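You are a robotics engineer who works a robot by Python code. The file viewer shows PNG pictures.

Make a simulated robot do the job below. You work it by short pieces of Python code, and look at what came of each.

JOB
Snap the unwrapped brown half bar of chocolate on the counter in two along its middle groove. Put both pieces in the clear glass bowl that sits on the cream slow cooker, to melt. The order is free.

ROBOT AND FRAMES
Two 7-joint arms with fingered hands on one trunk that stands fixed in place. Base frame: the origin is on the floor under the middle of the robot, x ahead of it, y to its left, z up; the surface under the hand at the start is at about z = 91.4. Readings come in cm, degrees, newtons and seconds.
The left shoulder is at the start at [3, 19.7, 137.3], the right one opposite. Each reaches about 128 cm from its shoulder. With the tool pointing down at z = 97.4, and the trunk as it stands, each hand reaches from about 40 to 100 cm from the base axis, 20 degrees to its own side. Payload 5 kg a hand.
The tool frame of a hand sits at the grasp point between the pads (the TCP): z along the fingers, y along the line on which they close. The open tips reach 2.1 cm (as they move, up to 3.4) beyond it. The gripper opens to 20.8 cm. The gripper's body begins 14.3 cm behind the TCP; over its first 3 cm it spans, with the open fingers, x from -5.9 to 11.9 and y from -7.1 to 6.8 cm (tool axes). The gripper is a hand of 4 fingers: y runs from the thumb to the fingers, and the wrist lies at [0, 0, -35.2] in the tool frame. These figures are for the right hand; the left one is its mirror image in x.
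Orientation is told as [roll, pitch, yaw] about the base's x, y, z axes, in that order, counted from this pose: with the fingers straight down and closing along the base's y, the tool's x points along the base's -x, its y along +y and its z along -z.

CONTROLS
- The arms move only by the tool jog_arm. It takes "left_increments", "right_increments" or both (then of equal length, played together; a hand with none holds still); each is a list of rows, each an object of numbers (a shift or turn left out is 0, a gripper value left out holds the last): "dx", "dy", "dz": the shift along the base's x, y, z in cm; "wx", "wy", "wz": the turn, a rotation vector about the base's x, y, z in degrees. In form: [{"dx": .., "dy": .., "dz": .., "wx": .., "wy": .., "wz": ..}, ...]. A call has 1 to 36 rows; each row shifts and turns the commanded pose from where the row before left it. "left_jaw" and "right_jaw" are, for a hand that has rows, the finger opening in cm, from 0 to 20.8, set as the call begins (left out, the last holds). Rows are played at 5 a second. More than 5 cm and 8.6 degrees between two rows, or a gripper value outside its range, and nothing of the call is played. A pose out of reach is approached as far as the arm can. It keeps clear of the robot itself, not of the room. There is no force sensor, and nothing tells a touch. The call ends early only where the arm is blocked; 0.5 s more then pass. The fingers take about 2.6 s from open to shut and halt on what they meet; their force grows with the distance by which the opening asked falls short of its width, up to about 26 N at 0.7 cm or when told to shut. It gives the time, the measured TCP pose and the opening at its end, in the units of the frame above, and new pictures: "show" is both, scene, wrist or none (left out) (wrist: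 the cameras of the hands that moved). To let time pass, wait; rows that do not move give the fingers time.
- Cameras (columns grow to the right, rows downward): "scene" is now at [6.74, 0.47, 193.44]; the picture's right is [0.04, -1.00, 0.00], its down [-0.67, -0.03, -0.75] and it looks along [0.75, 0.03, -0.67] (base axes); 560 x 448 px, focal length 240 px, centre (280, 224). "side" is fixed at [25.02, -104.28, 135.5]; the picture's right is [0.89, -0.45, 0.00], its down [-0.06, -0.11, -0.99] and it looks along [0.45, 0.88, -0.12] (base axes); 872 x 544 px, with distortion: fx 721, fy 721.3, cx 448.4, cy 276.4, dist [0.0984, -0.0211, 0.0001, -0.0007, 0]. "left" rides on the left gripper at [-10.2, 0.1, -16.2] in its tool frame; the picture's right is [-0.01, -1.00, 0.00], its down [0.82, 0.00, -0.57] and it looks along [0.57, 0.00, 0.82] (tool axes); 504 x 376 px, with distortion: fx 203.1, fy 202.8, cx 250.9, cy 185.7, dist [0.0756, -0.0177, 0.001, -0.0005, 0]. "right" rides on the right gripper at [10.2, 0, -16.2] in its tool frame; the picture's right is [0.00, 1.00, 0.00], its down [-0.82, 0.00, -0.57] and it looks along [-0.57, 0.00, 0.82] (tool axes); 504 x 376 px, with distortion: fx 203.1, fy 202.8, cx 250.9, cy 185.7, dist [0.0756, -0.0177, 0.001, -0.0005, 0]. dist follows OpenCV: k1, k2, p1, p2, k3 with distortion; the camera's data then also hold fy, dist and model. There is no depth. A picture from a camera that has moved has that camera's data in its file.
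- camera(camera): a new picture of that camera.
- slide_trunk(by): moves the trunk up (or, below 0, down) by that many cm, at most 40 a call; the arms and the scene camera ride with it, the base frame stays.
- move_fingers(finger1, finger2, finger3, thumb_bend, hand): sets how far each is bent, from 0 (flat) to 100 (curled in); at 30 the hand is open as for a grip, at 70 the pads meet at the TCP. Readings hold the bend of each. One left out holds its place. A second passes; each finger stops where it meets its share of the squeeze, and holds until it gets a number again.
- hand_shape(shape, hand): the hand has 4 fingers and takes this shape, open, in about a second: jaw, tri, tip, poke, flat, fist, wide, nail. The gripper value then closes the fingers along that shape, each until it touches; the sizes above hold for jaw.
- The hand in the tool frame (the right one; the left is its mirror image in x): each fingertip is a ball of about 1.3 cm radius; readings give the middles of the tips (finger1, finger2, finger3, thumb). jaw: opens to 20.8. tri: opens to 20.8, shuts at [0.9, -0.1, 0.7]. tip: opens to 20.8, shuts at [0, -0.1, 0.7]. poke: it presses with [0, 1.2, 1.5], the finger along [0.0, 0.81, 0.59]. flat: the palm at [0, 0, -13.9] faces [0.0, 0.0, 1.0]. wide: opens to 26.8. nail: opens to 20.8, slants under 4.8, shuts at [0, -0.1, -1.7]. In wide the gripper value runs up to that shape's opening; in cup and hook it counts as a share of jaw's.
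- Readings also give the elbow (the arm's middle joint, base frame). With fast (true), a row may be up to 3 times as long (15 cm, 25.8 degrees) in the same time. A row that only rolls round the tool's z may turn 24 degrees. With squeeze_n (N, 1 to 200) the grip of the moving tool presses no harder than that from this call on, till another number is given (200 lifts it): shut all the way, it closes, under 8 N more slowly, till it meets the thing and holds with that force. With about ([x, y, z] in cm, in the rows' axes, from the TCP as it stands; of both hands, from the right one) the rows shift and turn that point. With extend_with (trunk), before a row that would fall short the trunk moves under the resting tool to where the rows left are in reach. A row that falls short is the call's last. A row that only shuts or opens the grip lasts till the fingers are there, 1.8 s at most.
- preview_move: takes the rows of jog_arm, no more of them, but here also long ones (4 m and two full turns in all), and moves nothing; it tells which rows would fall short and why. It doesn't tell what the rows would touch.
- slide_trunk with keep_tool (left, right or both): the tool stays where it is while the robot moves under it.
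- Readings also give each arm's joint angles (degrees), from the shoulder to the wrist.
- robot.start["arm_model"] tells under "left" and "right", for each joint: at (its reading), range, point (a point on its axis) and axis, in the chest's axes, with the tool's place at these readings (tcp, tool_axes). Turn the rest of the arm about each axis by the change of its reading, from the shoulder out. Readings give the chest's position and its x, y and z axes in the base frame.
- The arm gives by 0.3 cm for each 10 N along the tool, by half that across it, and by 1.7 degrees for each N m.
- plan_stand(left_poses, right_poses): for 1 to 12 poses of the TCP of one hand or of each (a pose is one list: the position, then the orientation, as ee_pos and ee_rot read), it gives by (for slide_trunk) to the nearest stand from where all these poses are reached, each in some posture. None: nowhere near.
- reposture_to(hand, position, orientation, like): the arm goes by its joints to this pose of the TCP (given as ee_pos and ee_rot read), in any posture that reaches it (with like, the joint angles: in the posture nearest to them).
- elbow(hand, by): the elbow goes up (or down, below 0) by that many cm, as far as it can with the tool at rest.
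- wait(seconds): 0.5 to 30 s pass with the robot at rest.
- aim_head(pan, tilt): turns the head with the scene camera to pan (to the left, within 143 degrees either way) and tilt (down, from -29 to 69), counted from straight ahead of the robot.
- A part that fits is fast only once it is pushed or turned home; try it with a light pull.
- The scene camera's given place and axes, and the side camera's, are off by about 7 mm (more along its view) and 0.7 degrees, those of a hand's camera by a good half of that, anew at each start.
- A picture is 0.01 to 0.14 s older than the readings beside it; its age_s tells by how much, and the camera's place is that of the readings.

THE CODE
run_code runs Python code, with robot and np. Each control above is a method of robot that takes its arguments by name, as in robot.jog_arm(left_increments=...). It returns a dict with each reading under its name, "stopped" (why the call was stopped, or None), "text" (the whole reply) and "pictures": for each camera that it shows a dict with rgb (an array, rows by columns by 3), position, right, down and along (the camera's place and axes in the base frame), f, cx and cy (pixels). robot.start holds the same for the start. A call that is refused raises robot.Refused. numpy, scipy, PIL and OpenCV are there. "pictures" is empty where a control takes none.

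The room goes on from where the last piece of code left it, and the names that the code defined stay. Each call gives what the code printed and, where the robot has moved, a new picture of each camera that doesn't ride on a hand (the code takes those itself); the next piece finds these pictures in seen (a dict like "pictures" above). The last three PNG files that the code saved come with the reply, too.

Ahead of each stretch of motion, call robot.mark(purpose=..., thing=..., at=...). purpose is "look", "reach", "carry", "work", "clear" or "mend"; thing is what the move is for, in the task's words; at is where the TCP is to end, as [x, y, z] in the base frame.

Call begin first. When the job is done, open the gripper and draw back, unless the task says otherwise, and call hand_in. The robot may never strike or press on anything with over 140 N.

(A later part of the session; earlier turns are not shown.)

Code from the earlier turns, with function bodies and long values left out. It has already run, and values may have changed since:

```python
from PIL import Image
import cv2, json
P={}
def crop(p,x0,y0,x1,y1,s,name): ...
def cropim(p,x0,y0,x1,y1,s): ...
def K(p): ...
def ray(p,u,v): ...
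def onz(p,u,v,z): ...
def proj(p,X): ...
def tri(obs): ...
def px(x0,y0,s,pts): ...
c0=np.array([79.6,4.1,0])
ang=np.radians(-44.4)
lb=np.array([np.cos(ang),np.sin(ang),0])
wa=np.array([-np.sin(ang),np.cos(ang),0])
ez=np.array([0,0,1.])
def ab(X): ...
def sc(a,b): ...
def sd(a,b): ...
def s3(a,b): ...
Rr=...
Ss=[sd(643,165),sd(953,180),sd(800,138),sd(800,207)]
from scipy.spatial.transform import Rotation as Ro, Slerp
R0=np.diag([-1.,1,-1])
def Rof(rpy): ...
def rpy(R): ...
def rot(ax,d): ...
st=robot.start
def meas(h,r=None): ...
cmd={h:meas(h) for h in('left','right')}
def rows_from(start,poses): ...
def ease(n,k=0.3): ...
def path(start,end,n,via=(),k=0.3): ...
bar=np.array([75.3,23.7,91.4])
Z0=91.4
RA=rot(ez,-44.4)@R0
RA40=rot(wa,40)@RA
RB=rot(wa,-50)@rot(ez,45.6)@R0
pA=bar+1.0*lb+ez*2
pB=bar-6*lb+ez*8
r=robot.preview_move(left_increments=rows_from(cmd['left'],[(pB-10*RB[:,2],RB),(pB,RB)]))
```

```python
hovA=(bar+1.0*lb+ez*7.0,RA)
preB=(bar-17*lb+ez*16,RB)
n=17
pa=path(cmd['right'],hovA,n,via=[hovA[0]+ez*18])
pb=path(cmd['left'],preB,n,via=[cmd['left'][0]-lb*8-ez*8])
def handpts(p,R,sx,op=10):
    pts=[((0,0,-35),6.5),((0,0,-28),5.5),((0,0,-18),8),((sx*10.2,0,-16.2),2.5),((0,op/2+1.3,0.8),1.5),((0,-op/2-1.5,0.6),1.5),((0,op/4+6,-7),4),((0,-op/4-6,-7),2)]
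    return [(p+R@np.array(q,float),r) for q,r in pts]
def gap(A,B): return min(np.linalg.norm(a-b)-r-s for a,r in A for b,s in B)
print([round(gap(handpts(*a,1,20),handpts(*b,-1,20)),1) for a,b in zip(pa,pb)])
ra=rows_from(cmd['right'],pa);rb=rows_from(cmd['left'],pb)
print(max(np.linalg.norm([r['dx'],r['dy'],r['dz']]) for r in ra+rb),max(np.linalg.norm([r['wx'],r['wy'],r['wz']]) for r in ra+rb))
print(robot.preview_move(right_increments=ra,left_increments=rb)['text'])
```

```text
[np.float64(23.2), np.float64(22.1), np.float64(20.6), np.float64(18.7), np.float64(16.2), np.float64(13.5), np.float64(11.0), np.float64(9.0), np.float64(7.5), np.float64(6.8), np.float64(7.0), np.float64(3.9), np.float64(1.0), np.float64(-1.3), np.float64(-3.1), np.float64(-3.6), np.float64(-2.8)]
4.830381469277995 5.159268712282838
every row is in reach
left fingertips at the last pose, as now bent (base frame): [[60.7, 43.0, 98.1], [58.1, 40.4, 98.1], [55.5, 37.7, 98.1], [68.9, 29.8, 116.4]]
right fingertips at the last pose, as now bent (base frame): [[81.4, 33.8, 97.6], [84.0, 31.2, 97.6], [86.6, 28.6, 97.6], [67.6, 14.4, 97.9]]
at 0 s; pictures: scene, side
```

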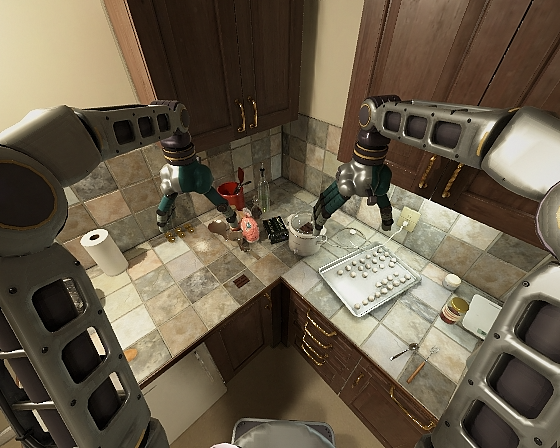

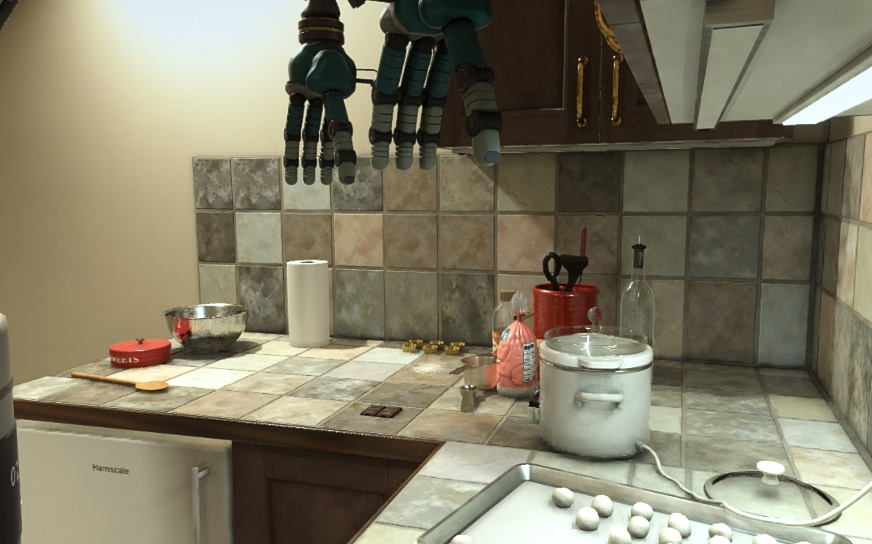

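```python
def short(r):
    for k in r:
        if any(s in k for s in('stopped','time_s','ee_','grip','fingertips','joint','bend','elbow','chest position')): print(k,r[k])
def go(left=None,right=None,**kw):
    global st
    a={}
    if left: a['left_increments']=rows_from(cmd['left'],left)
    if right: a['right_increments']=rows_from(cmd['right'],right)
    st=robot.jog_arm(**a,**kw)
    if left: cmd['left']=left[-1]
    if right: cmd['right']=right[-1]
    short(st)
    for h in('left','right'):
        p,R=meas(h);print(h,'err (l,w,z)',np.array([(p-cmd[h][0])@e for e in(lb,wa,ez)]),'rot',Ro.from_matrix(R@cmd[h][1].T).as_rotvec(degrees=True))
    if st['stopped']: print(st['text'])
    return st
def cam(c): return robot.camera(camera=c)['pictures'][c]
preB=(bar-21*lb+ez*19,RB)
n=18
pa=path(cmd['right'],hovA,n,via=[hovA[0]+ez*18])
pb=path(cmd['left'],preB,n,via=[cmd['left'][0]-lb*10-ez*6])
print([round(float(gap(handpts(*a,1,max(6.5,20-1.4*i)),handpts(*b,-1,max(3,20-1.4*i)))),1) for i,(a,b) in enumerate(zip(pa,pb))])
robot.mark(purpose='reach',thing='half bar of chocolate',at=[float(x) for x in bar+1.0*lb+ez*1.0])
st=robot.hand_shape(shape='nail',hand='right');short(st)
go(left=pb,right=pa,right_jaw=6.4,left_jaw=3.0)
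PR=cam('right');PL=cam('left');PS=cam('side')
cropim(PR,0,0,504,376,2.2).save('a.png');cropim(PL,0,0,504,376,2.2).save('b.png');cropim(PS,220,200,520,450,3.6).save('c.png')
```

```text
[23.3, 23.0, 22.5, 21.7, 20.8, 19.8, 18.8, 17.6, 16.7, 15.9, 13.8, 11.5, 9.8, 8.8, 7.3, 6.3, 5.9, 5.7]
stopped None
time_s 0.9
left_ee_pos [68.12, 31.94, 137.48]
left_ee_rot [0.0, 0.1, 0.0]
left_grip_width 20.81
left_bend [30.0, 30.0, 30.0, 30.0]
left_fingertips [[-3.68, 11.72, 0.82], [0.01, 11.67, 0.82], [3.77, 11.69, 0.86], [0.02, -12.06, 0.62]]
left_joint angles [-7.7, 20.4, -9.5, 82.5, -17.1, 77.4, 92.6]
left_elbow [23.34, 32.48, 178.49]
right_ee_pos [67.02, -19.91, 139.58]
right_ee_rot [0.0, 0.1, 0.0]
right_grip_width 20.78
right_bend [1.0, 30.0, 1.0, 24.0]
right_fingertips [[3.73, 16.1, -1.7], [-0.08, 11.62, 0.94], [-3.66, 16.14, -1.7], [-0.02, -12.05, 0.6]]
right_joint angles [-7.2, 20.9, 5.6, 84.5, -21.9, 79.9, -72.7]
right_elbow [23.82, -31.53, 178.99]
chest position [0.49, 0.15, 137.12]
stopped None
time_s 5.8
left_ee_pos [60.13, 38.46, 110.62]
left_ee_rot [-50.0, 0.2, 45.7]
left_grip_width 3.02
left_bend [64.0, 64.0, 64.0, 64.0]
left_fingertips [[-3.65, 2.79, 0.92], [0.05, 2.85, 0.97], [3.72, 2.77, 0.98], [-0.11, -3.02, 0.47]]
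left_joint angles [38.5, 22.9, -6.6, 121.0, 64.9, 43.4, 32.9]
left_elbow [20.4, 47.74, 172.09]
right_ee_pos [75.93, 22.61, 98.43]
right_ee_rot [-0.1, -0.2, -44.3]
right_grip_width 6.41
right_bend [0.0, 59.0, 0.0, 51.0]
right_fingertips [[3.66, 16.36, -1.95], [-0.01, 4.5, 0.12], [-3.68, 16.33, -1.96], [0.03, -4.78, -0.2]]
right_joint angles [-29.1, 72.9, -2.2, 60.7, -18.7, 57.3, -5.7]
right_elbow [44.24, -1.68, 154.1]
left joints allow a turn about the tool's z of [320.0, -140.0]
right joints allow a turn about the tool's z of [210.0, -180.0]
chest position [0.52, 0.37, 137.08]
left err (l,w,z) [-0.17 -0.07  0.22] rot [-0.14  0.14  0.1 ]
right err (l,w,z) [ 0.21 -0.34  0.03] rot [-0.21 -0.07  0.1 ]
at 6 s; pictures: scene, side, a.png, b.png, c.png
```

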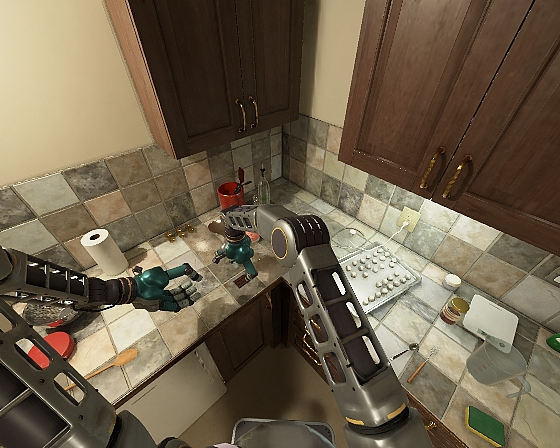

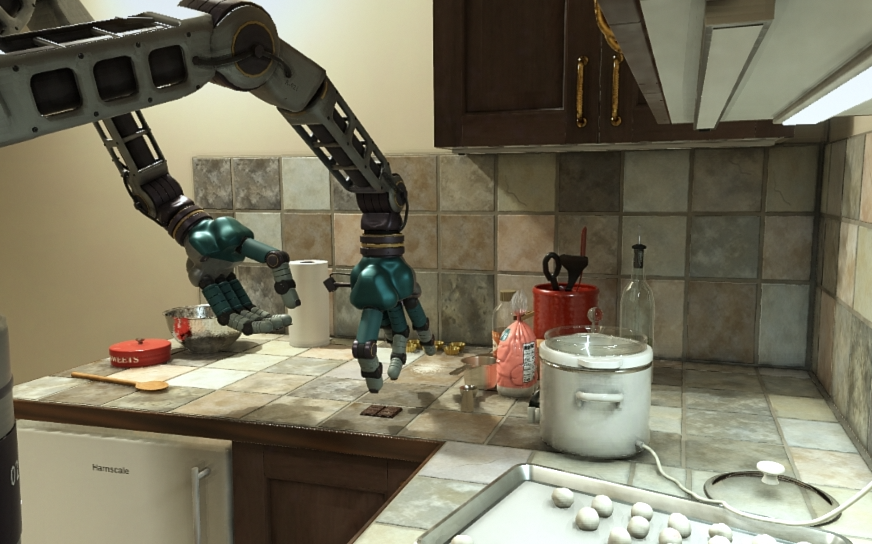

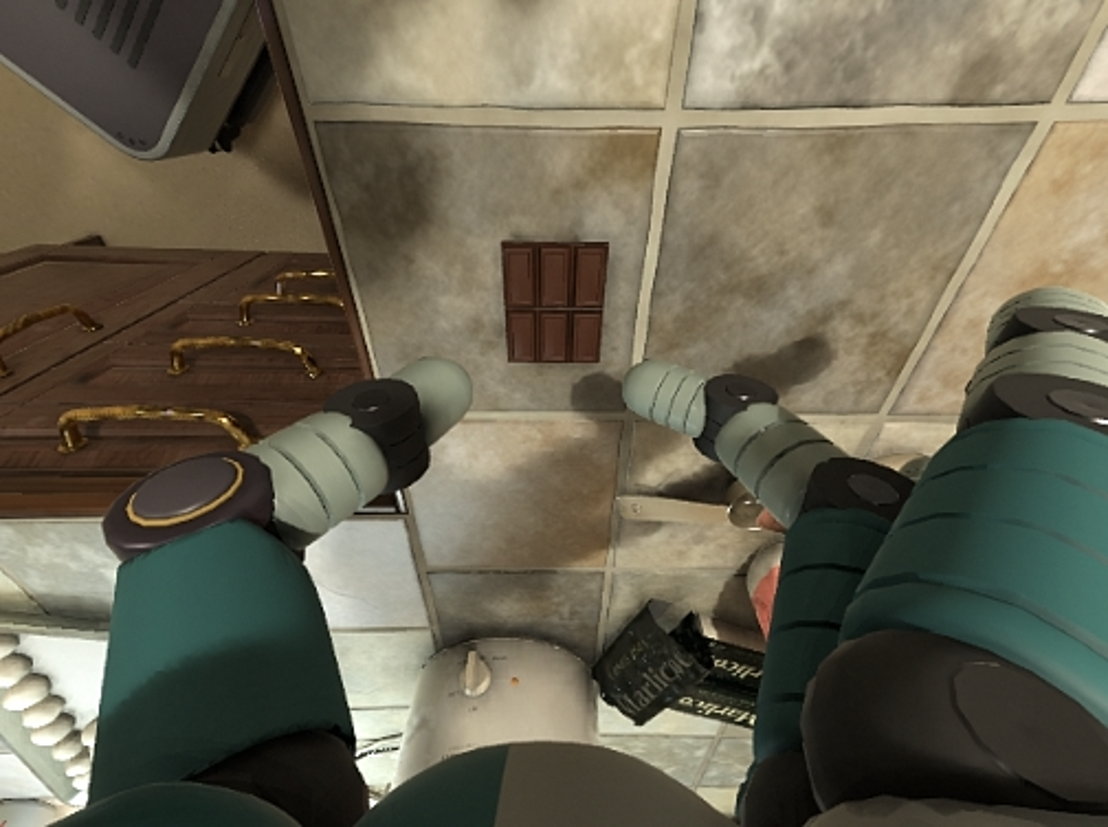

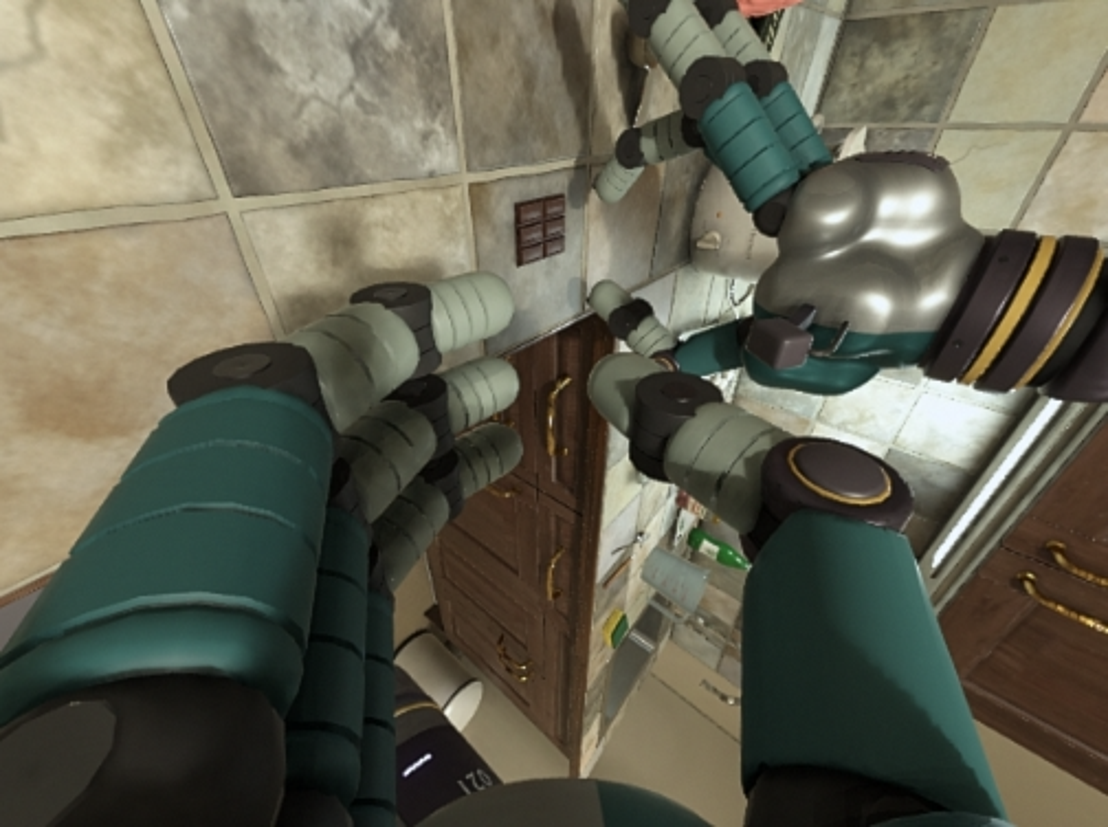

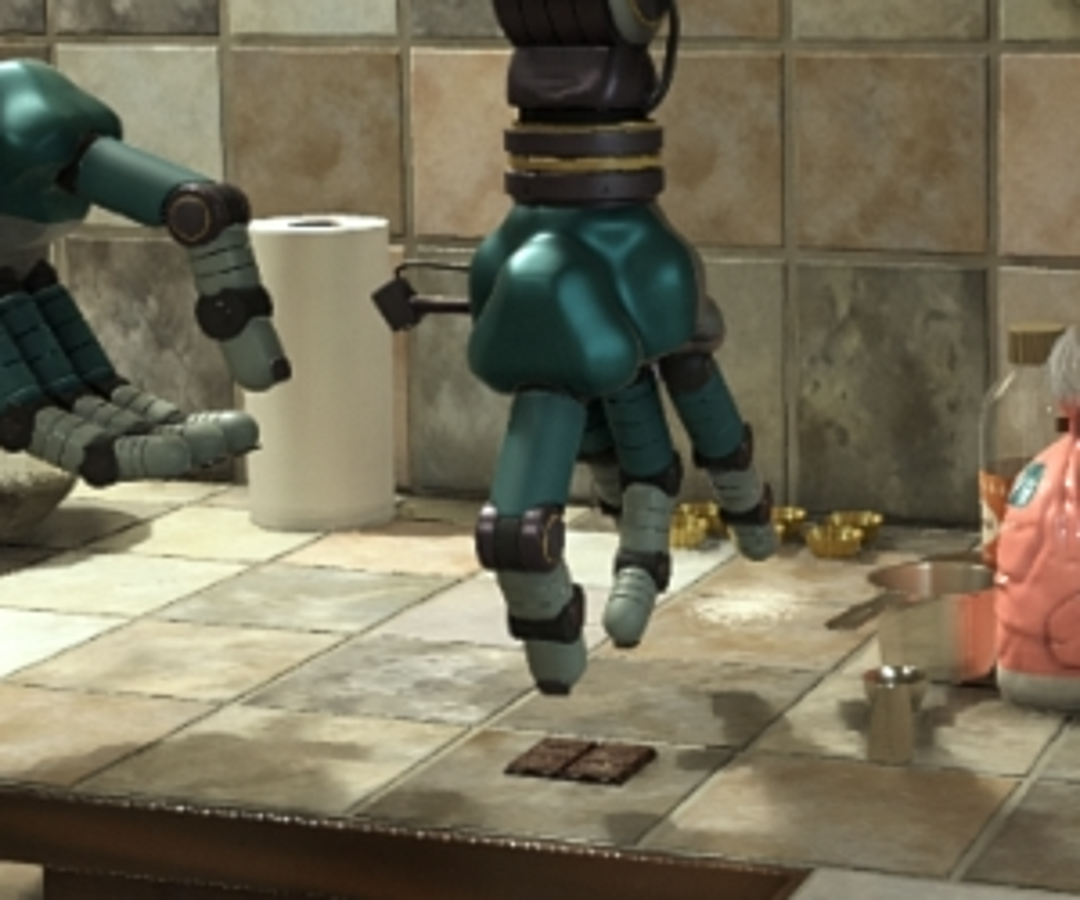

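```python
r=robot.camera(camera='right');PR=r['pictures']['right'];short(r)
cropim(PR,170,95,330,210,7).save('a.png')
a=cropim(PL,225,80,290,150,11);b=cropim(PS,350,345,420,421,10.13)
Image.fromarray(np.hstack([np.array(a)[:768],np.array(b)[:768]])).save('b.png')
cropim(PS,180,210,310,345,7).save('c.png')
```

```text
stopped None
at 6 s; pictures: a.png, b.png, c.png
```

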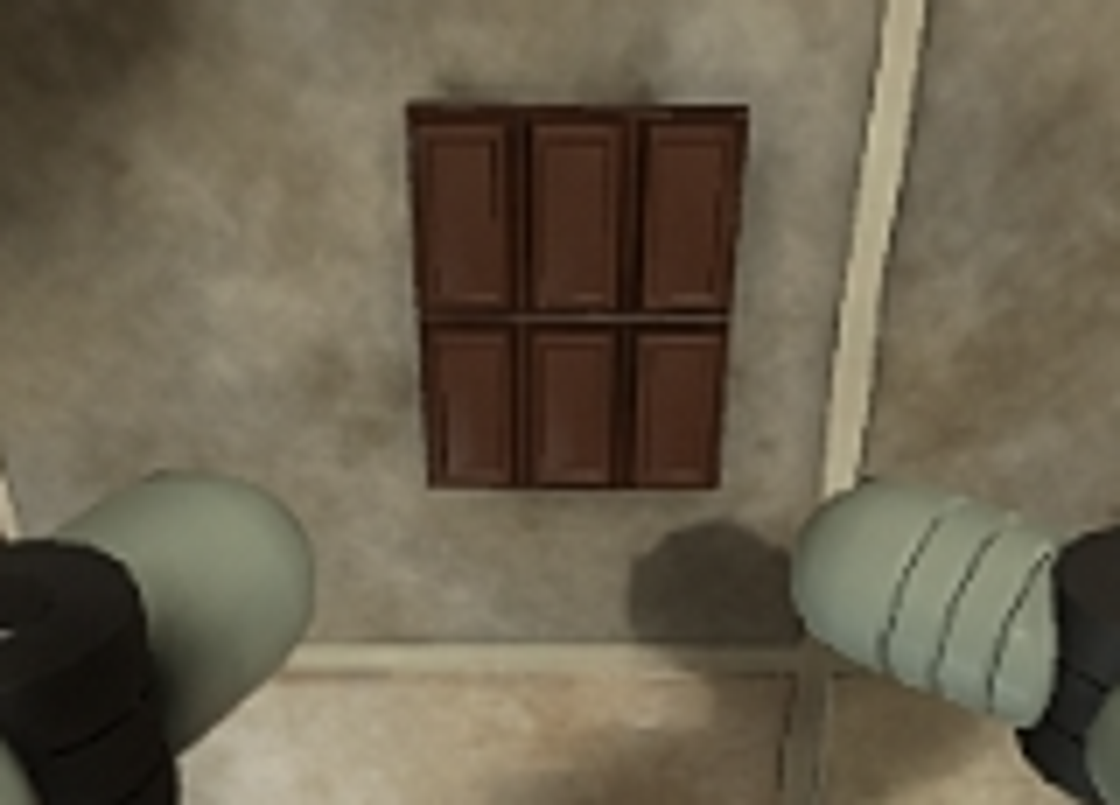

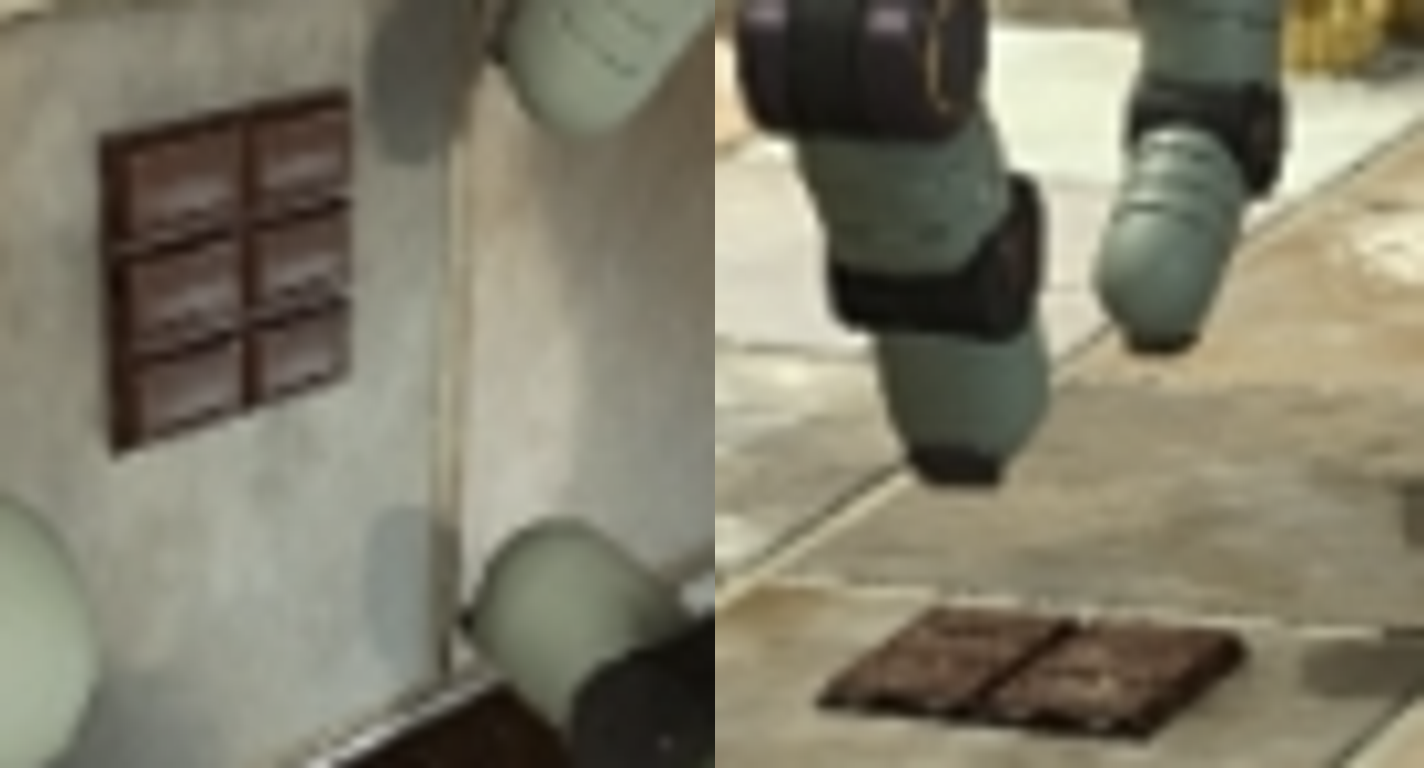

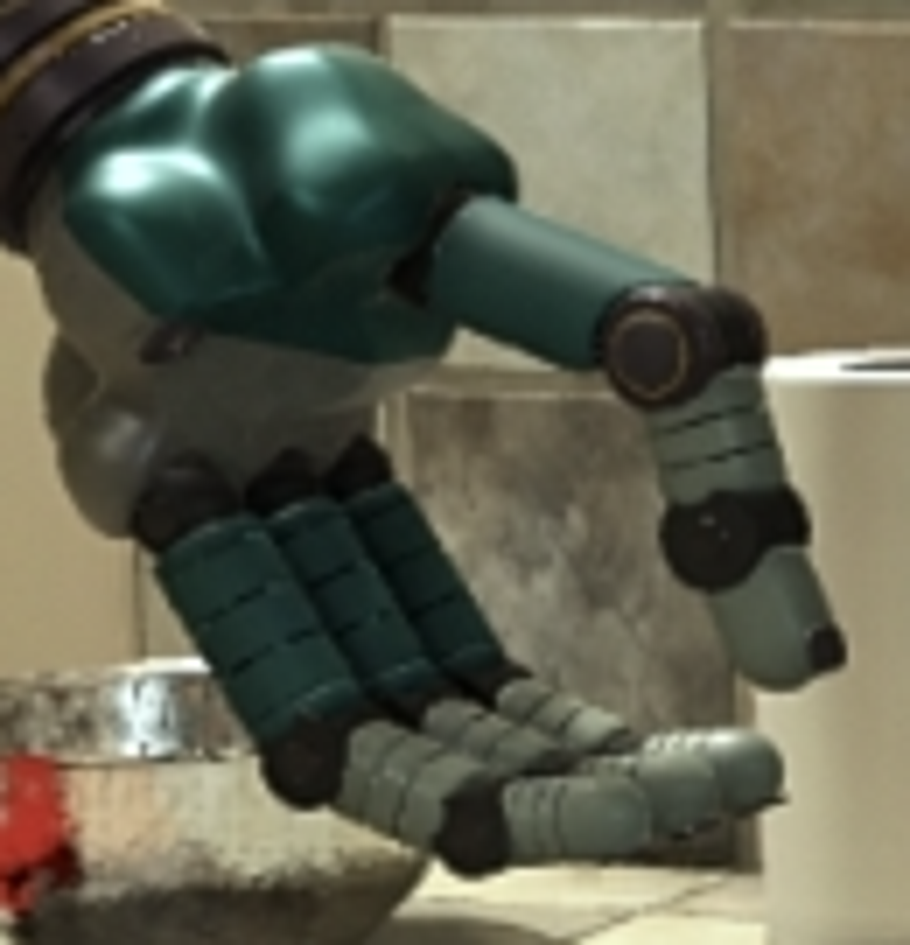

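```python
def lw(X): X=np.asarray(X); return np.stack([(X-bar)@lb,(X-bar)@wa,X[...,2]-Z0],-1)
cR=px(170,95,7,[(406,103),(750,105),(720,489),(428,488)])
for z in(0,0.3,0.6):
    Q=np.array([onz(PR,u,v,Z0+z) for u,v in cR]);print(z,lw(Q).round(2).tolist(),lw(Q.mean(0)))
print('groove',[lw(onz(PR,*q,Z0+0.3)) for q in px(170,95,7,[(420,319),(730,319)])])
cL=px(225,80,11,[(113,460),(99,135),(350,88),(351,378)])
for i in range(4):
    X,e=tri([(PR,*cR[i]),(PL,*cL[i])]);print(lw(X),e)
p,R=meas('right');tips=np.array(st['right_fingertips'])
print('tcp',lw(p))
for t in tips[[1,3]]:
    uv=proj(PR,p+R@t)[0];print('tip in a.png',(uv+0.5-[170,95])*7)
def overlay(pic,box,s,name,hands=('left','right'),extra=()):
    im=np.array(cropim(pic,*box,s))
    for h in hands:
        p,R=meas(h)
        for i,t in enumerate(np.array(st[h+'_fingertips'])):
            X=p+R@t;d=X-pic['position']
            if d@pic['along']<2: continue
            d/=np.linalg.norm(d);e1=np.cross(d,[0.1,0.2,1]);e1/=np.linalg.norm(e1);e2=np.cross(d,e1);rr=1.5 if i==3 else 1.3
            a=np.linspace(0,2*np.pi,28);uv=(proj(pic,X+rr*(np.outer(np.cos(a),e1)+np.outer(np.sin(a),e2)))+0.5-box[:2])*s
            for q in uv:
                if abs(q).max()<5000: cv2.circle(im,tuple(int(x) for x in q),1,(255,0,255),-1)
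    for X in extra:
        q=(proj(pic,X)[0]+0.5-box[:2])*s;cv2.circle(im,tuple(int(x) for x in q),3,(0,255,0),-1)
    Image.fromarray(im).save(name)
overlay(PR,(170,95,330,210),7,'a.png');overlay(PL,(170,50,330,220),6,'b.png')
```

```text
0 [[-3.09, -2.9, 0.0], [-3.04, 2.53, 0.0], [3.84, 2.46, 0.0], [3.79, -3.0, 0.0]] [ 0.38 -0.23  0.  ]
0.3 [[-3.17, -2.86, 0.3], [-3.12, 2.49, 0.3], [3.67, 2.42, 0.3], [3.63, -2.96, 0.3]] [ 0.25 -0.23  0.3 ]
0.6 [[-3.25, -2.83, 0.6], [-3.19, 2.45, 0.6], [3.51, 2.39, 0.6], [3.46, -2.93, 0.6]] [ 0.13 -0.23  0.6 ]
groove [array([ 0.35, -2.89,  0.3 ]), array([0.37, 2.4 , 0.3 ])]
[-3.11 -2.96 -0.04] [0.06 0.06]
[-3.02  2.51 -0.15] [0.04 0.04]
[ 3.86  2.43 -0.1 ] [0.05 0.05]
[ 3.73 -2.94  0.16] [0.04 0.04]
tcp [ 1.21 -0.34  7.03]
tip in a.png [899.96 565.93]
tip in a.png [213.54 580.19]
at 6 s; pictures: a.png, b.png
```

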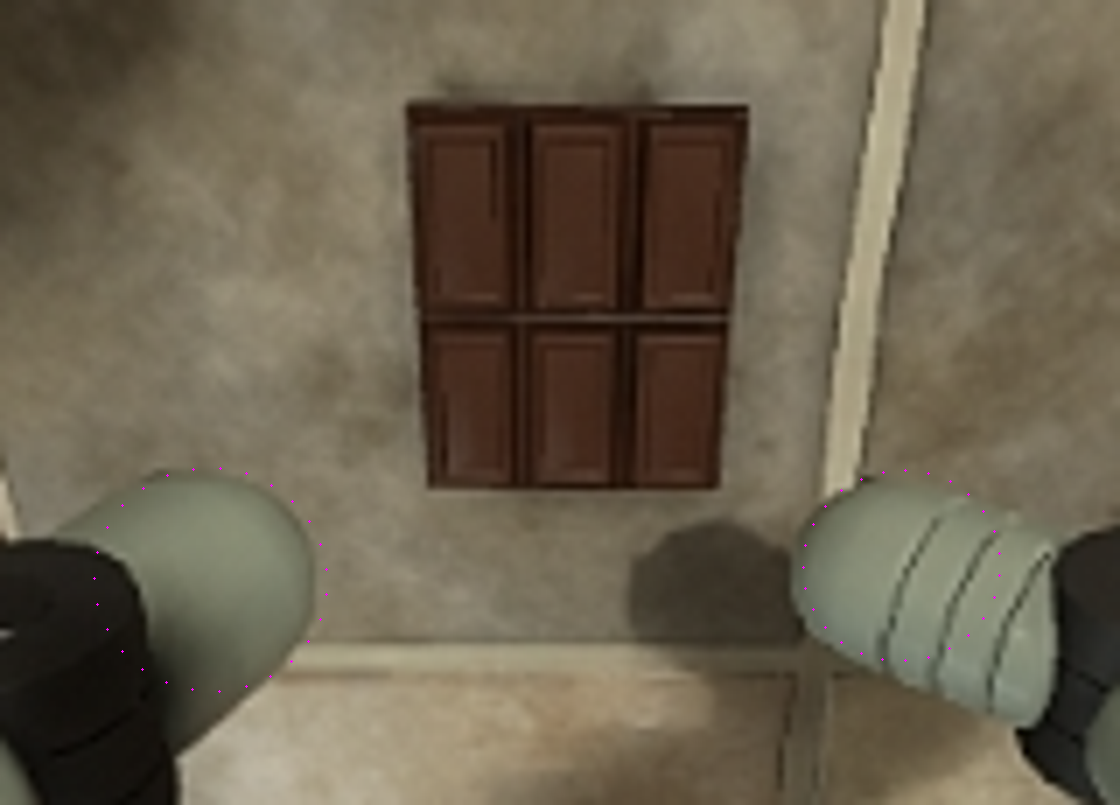

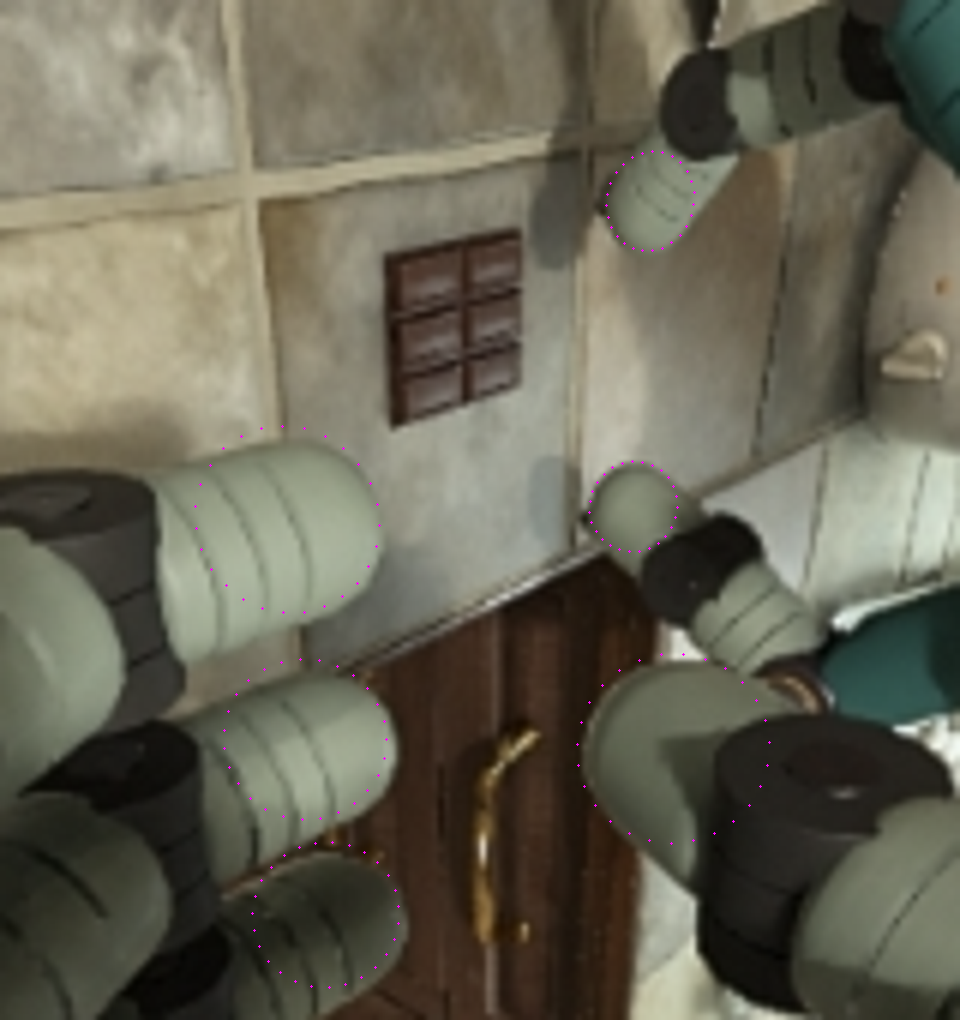

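```python
def at(l,w,h): return bar+l*lb+w*wa+h*ez
go(right=path(cmd['right'],(at(1.3,0.1,1.7),RA),6),right_jaw=5.0)
PR=cam('right');PL=cam('left');PS=cam('side')
p,R=meas('right');print(lw(p+np.array(st['right_fingertips'])@R.T))
overlay(PR,(170,105,330,220),7,'a.png');overlay(PL,(205,65,305,165),9,'b.png');cropim(PS,340,370,430,435,12).save('c.png')
```

```text
stopped None
time_s 7.4
left_ee_pos [60.15, 38.47, 110.59]
left_ee_rot [-50.1, 0.2, 45.7]
left_grip_width 3.02
left_bend [64.0, 64.0, 64.0, 64.0]
left_fingertips [[-3.65, 2.79, 0.92], [0.05, 2.85, 0.97], [3.72, 2.77, 0.98], [-0.11, -3.02, 0.47]]
left_joint angles [38.5, 22.9, -6.6, 121.0, 64.8, 43.4, 32.9]
left_elbow [20.63, 47.82, 172.03]
right_ee_pos [76.18, 22.84, 93.1]
right_ee_rot [-0.2, -0.2, -44.3]
right_grip_width 4.94
right_bend [0.0, 65.0, 0.0, 51.0]
right_fingertips [[3.69, 16.15, -1.69], [0.01, 3.77, -1.43], [-3.78, 16.22, -1.73], [0.0, -4.01, -1.62]]
right_joint angles [-28.1, 77.3, -2.5, 58.5, -19.0, 55.0, -5.9]
right_elbow [45.17, -0.99, 150.88]
right joints allow a turn about the tool's z of [210.0, -180.0]
chest position [0.56, 0.4, 137.08]
left err (l,w,z) [-0.16 -0.05  0.19] rot [-0.21  0.07  0.1 ]
right err (l,w,z) [-0.07 -0.1  -0.  ] rot [-0.28 -0.    0.1 ]
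[[-2.49 16.15  3.32]
 [ 1.21  3.78  3.12]
 [ 4.98 16.23  3.39]
 [ 1.23 -4.    3.33]]
at 7 s; pictures: scene, side, a.png, b.png, c.png
```

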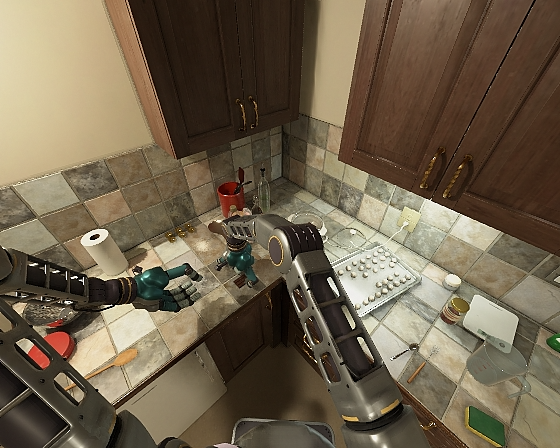

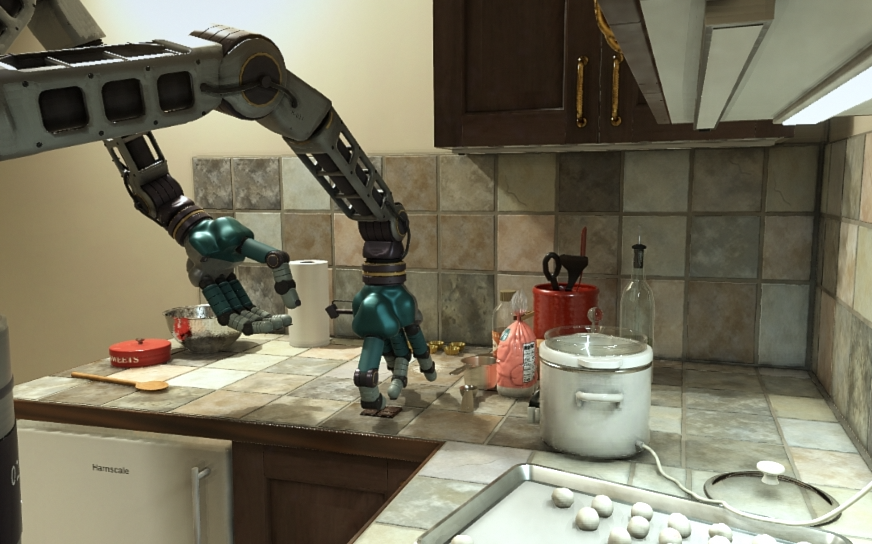

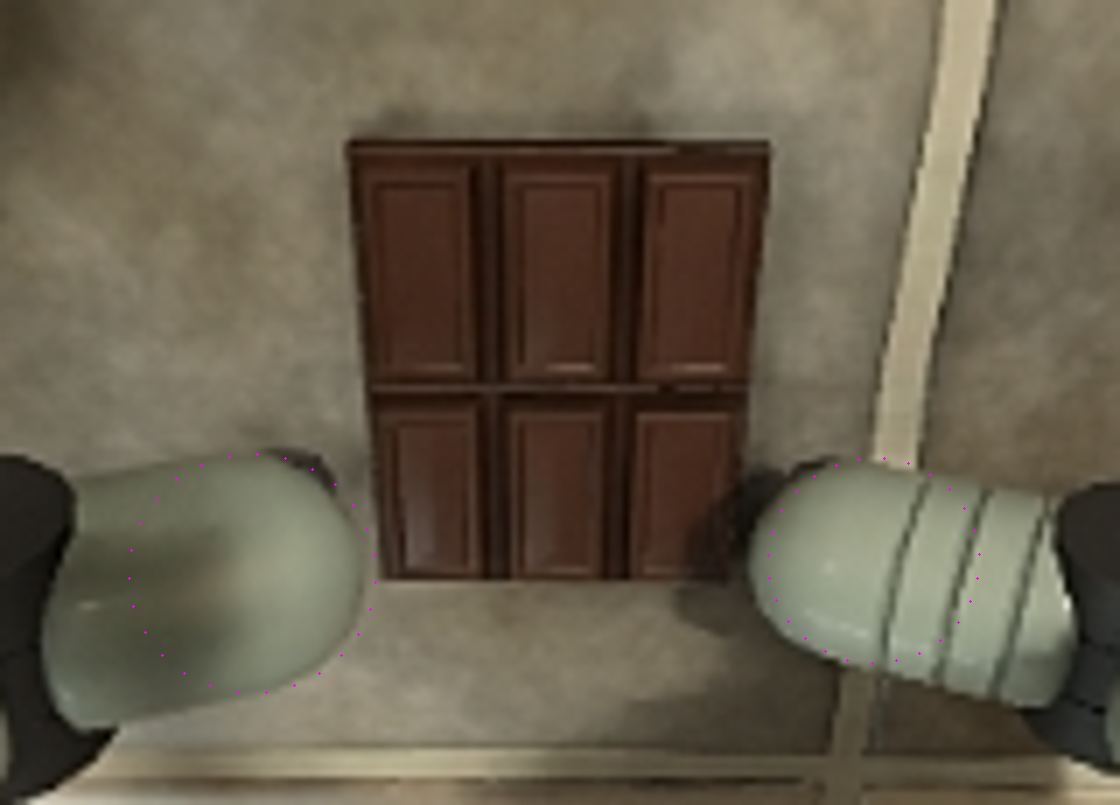

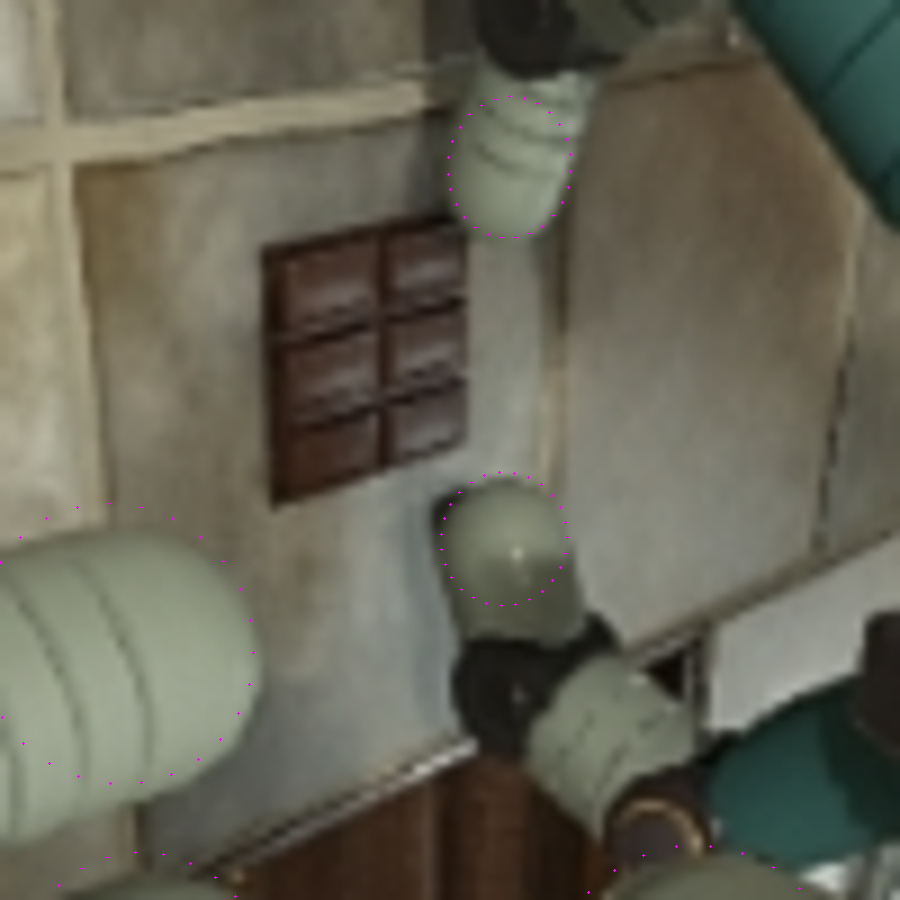

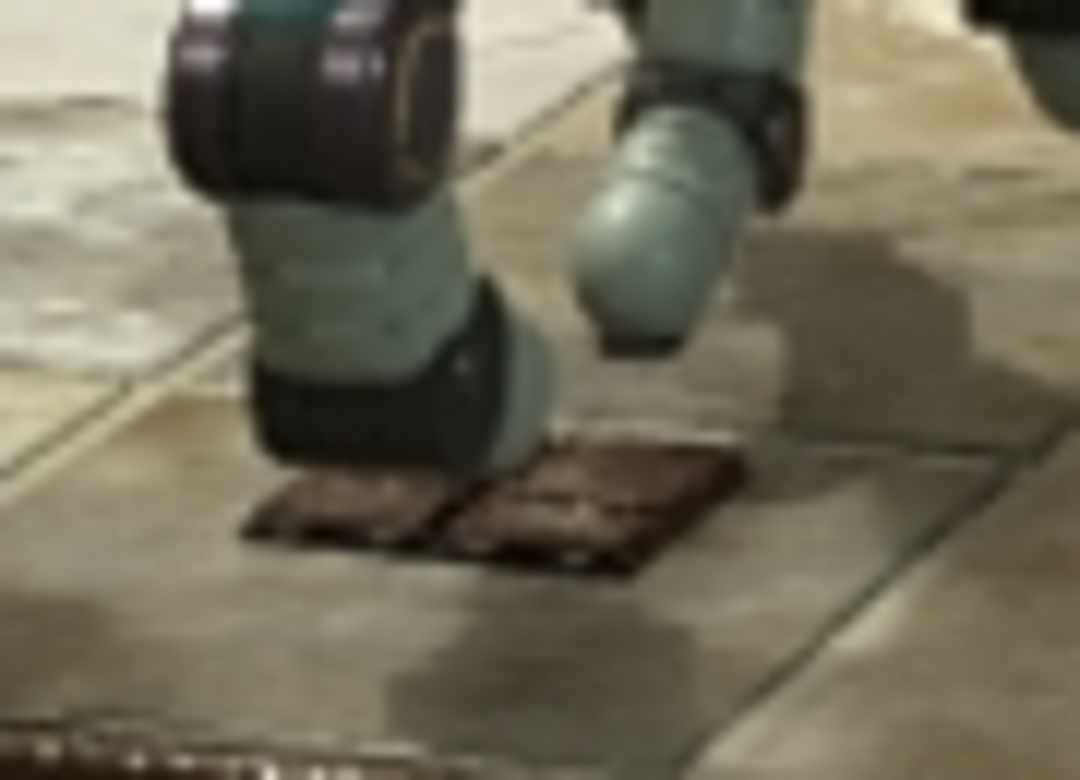

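```python
robot.mark(purpose='reach',thing='half bar of chocolate',at=[float(x) for x in at(2.65,0.1,-0.25)])
go(right=[(at(1.9,0.1,1.45),RA),(at(2.5,0.1,1.1),RA),(at(2.65,0.1,0.6),RA),(at(2.65,0.1,0.1),RA),(at(2.65,0.1,-0.25),RA)])
PR=cam('right');PL=cam('left');PS=cam('side')
p,R=meas('right');print(lw(p+np.array(st['right_fingertips'])@R.T))
cropim(PR,170,95,330,210,7).save('a.png');cropim(PL,205,65,305,165,9).save('b.png');cropim(PS,340,370,450,435,10).save('c.png')
```

```text
stopped None
time_s 8.7
left_ee_pos [60.17, 38.48, 110.59]
left_ee_rot [-50.1, 0.2, 45.7]
left_grip_width 3.02
left_bend [64.0, 64.0, 64.0, 64.0]
left_fingertips [[-3.65, 2.79, 0.92], [0.05, 2.85, 0.97], [3.72, 2.77, 0.98], [-0.11, -3.02, 0.47]]
left_joint angles [38.5, 22.9, -6.6, 121.0, 64.8, 43.4, 32.9]
left_elbow [20.63, 47.82, 172.03]
right_ee_pos [77.13, 21.97, 91.16]
right_ee_rot [-0.1, -0.1, -44.3]
right_grip_width 4.92
right_bend [0.0, 65.0, 0.0, 51.0]
right_fingertips [[3.72, 16.15, -1.74], [0.02, 3.67, -1.47], [-3.72, 16.25, -1.71], [0.0, -3.98, -1.73]]
right_joint angles [-26.8, 79.1, -2.6, 56.6, -19.1, 54.6, -7.0]
right_elbow [45.73, -1.16, 149.15]
right joints allow a turn about the tool's z of [210.0, -180.0]
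chest position [0.55, 0.4, 137.08]
left err (l,w,z) [-0.15 -0.03  0.19] rot [-0.21  0.07  0.1 ]
right err (l,w,z) [-0.13 -0.06  0.01] rot [-0.14 -0.    0.1 ]
[[-1.23 16.19  1.47]
 [ 2.49  3.72  1.22]
 [ 6.21 16.3   1.45]
 [ 2.52 -3.93  1.5 ]]
at 9 s; pictures: scene, side, a.png, b.png, c.png
```

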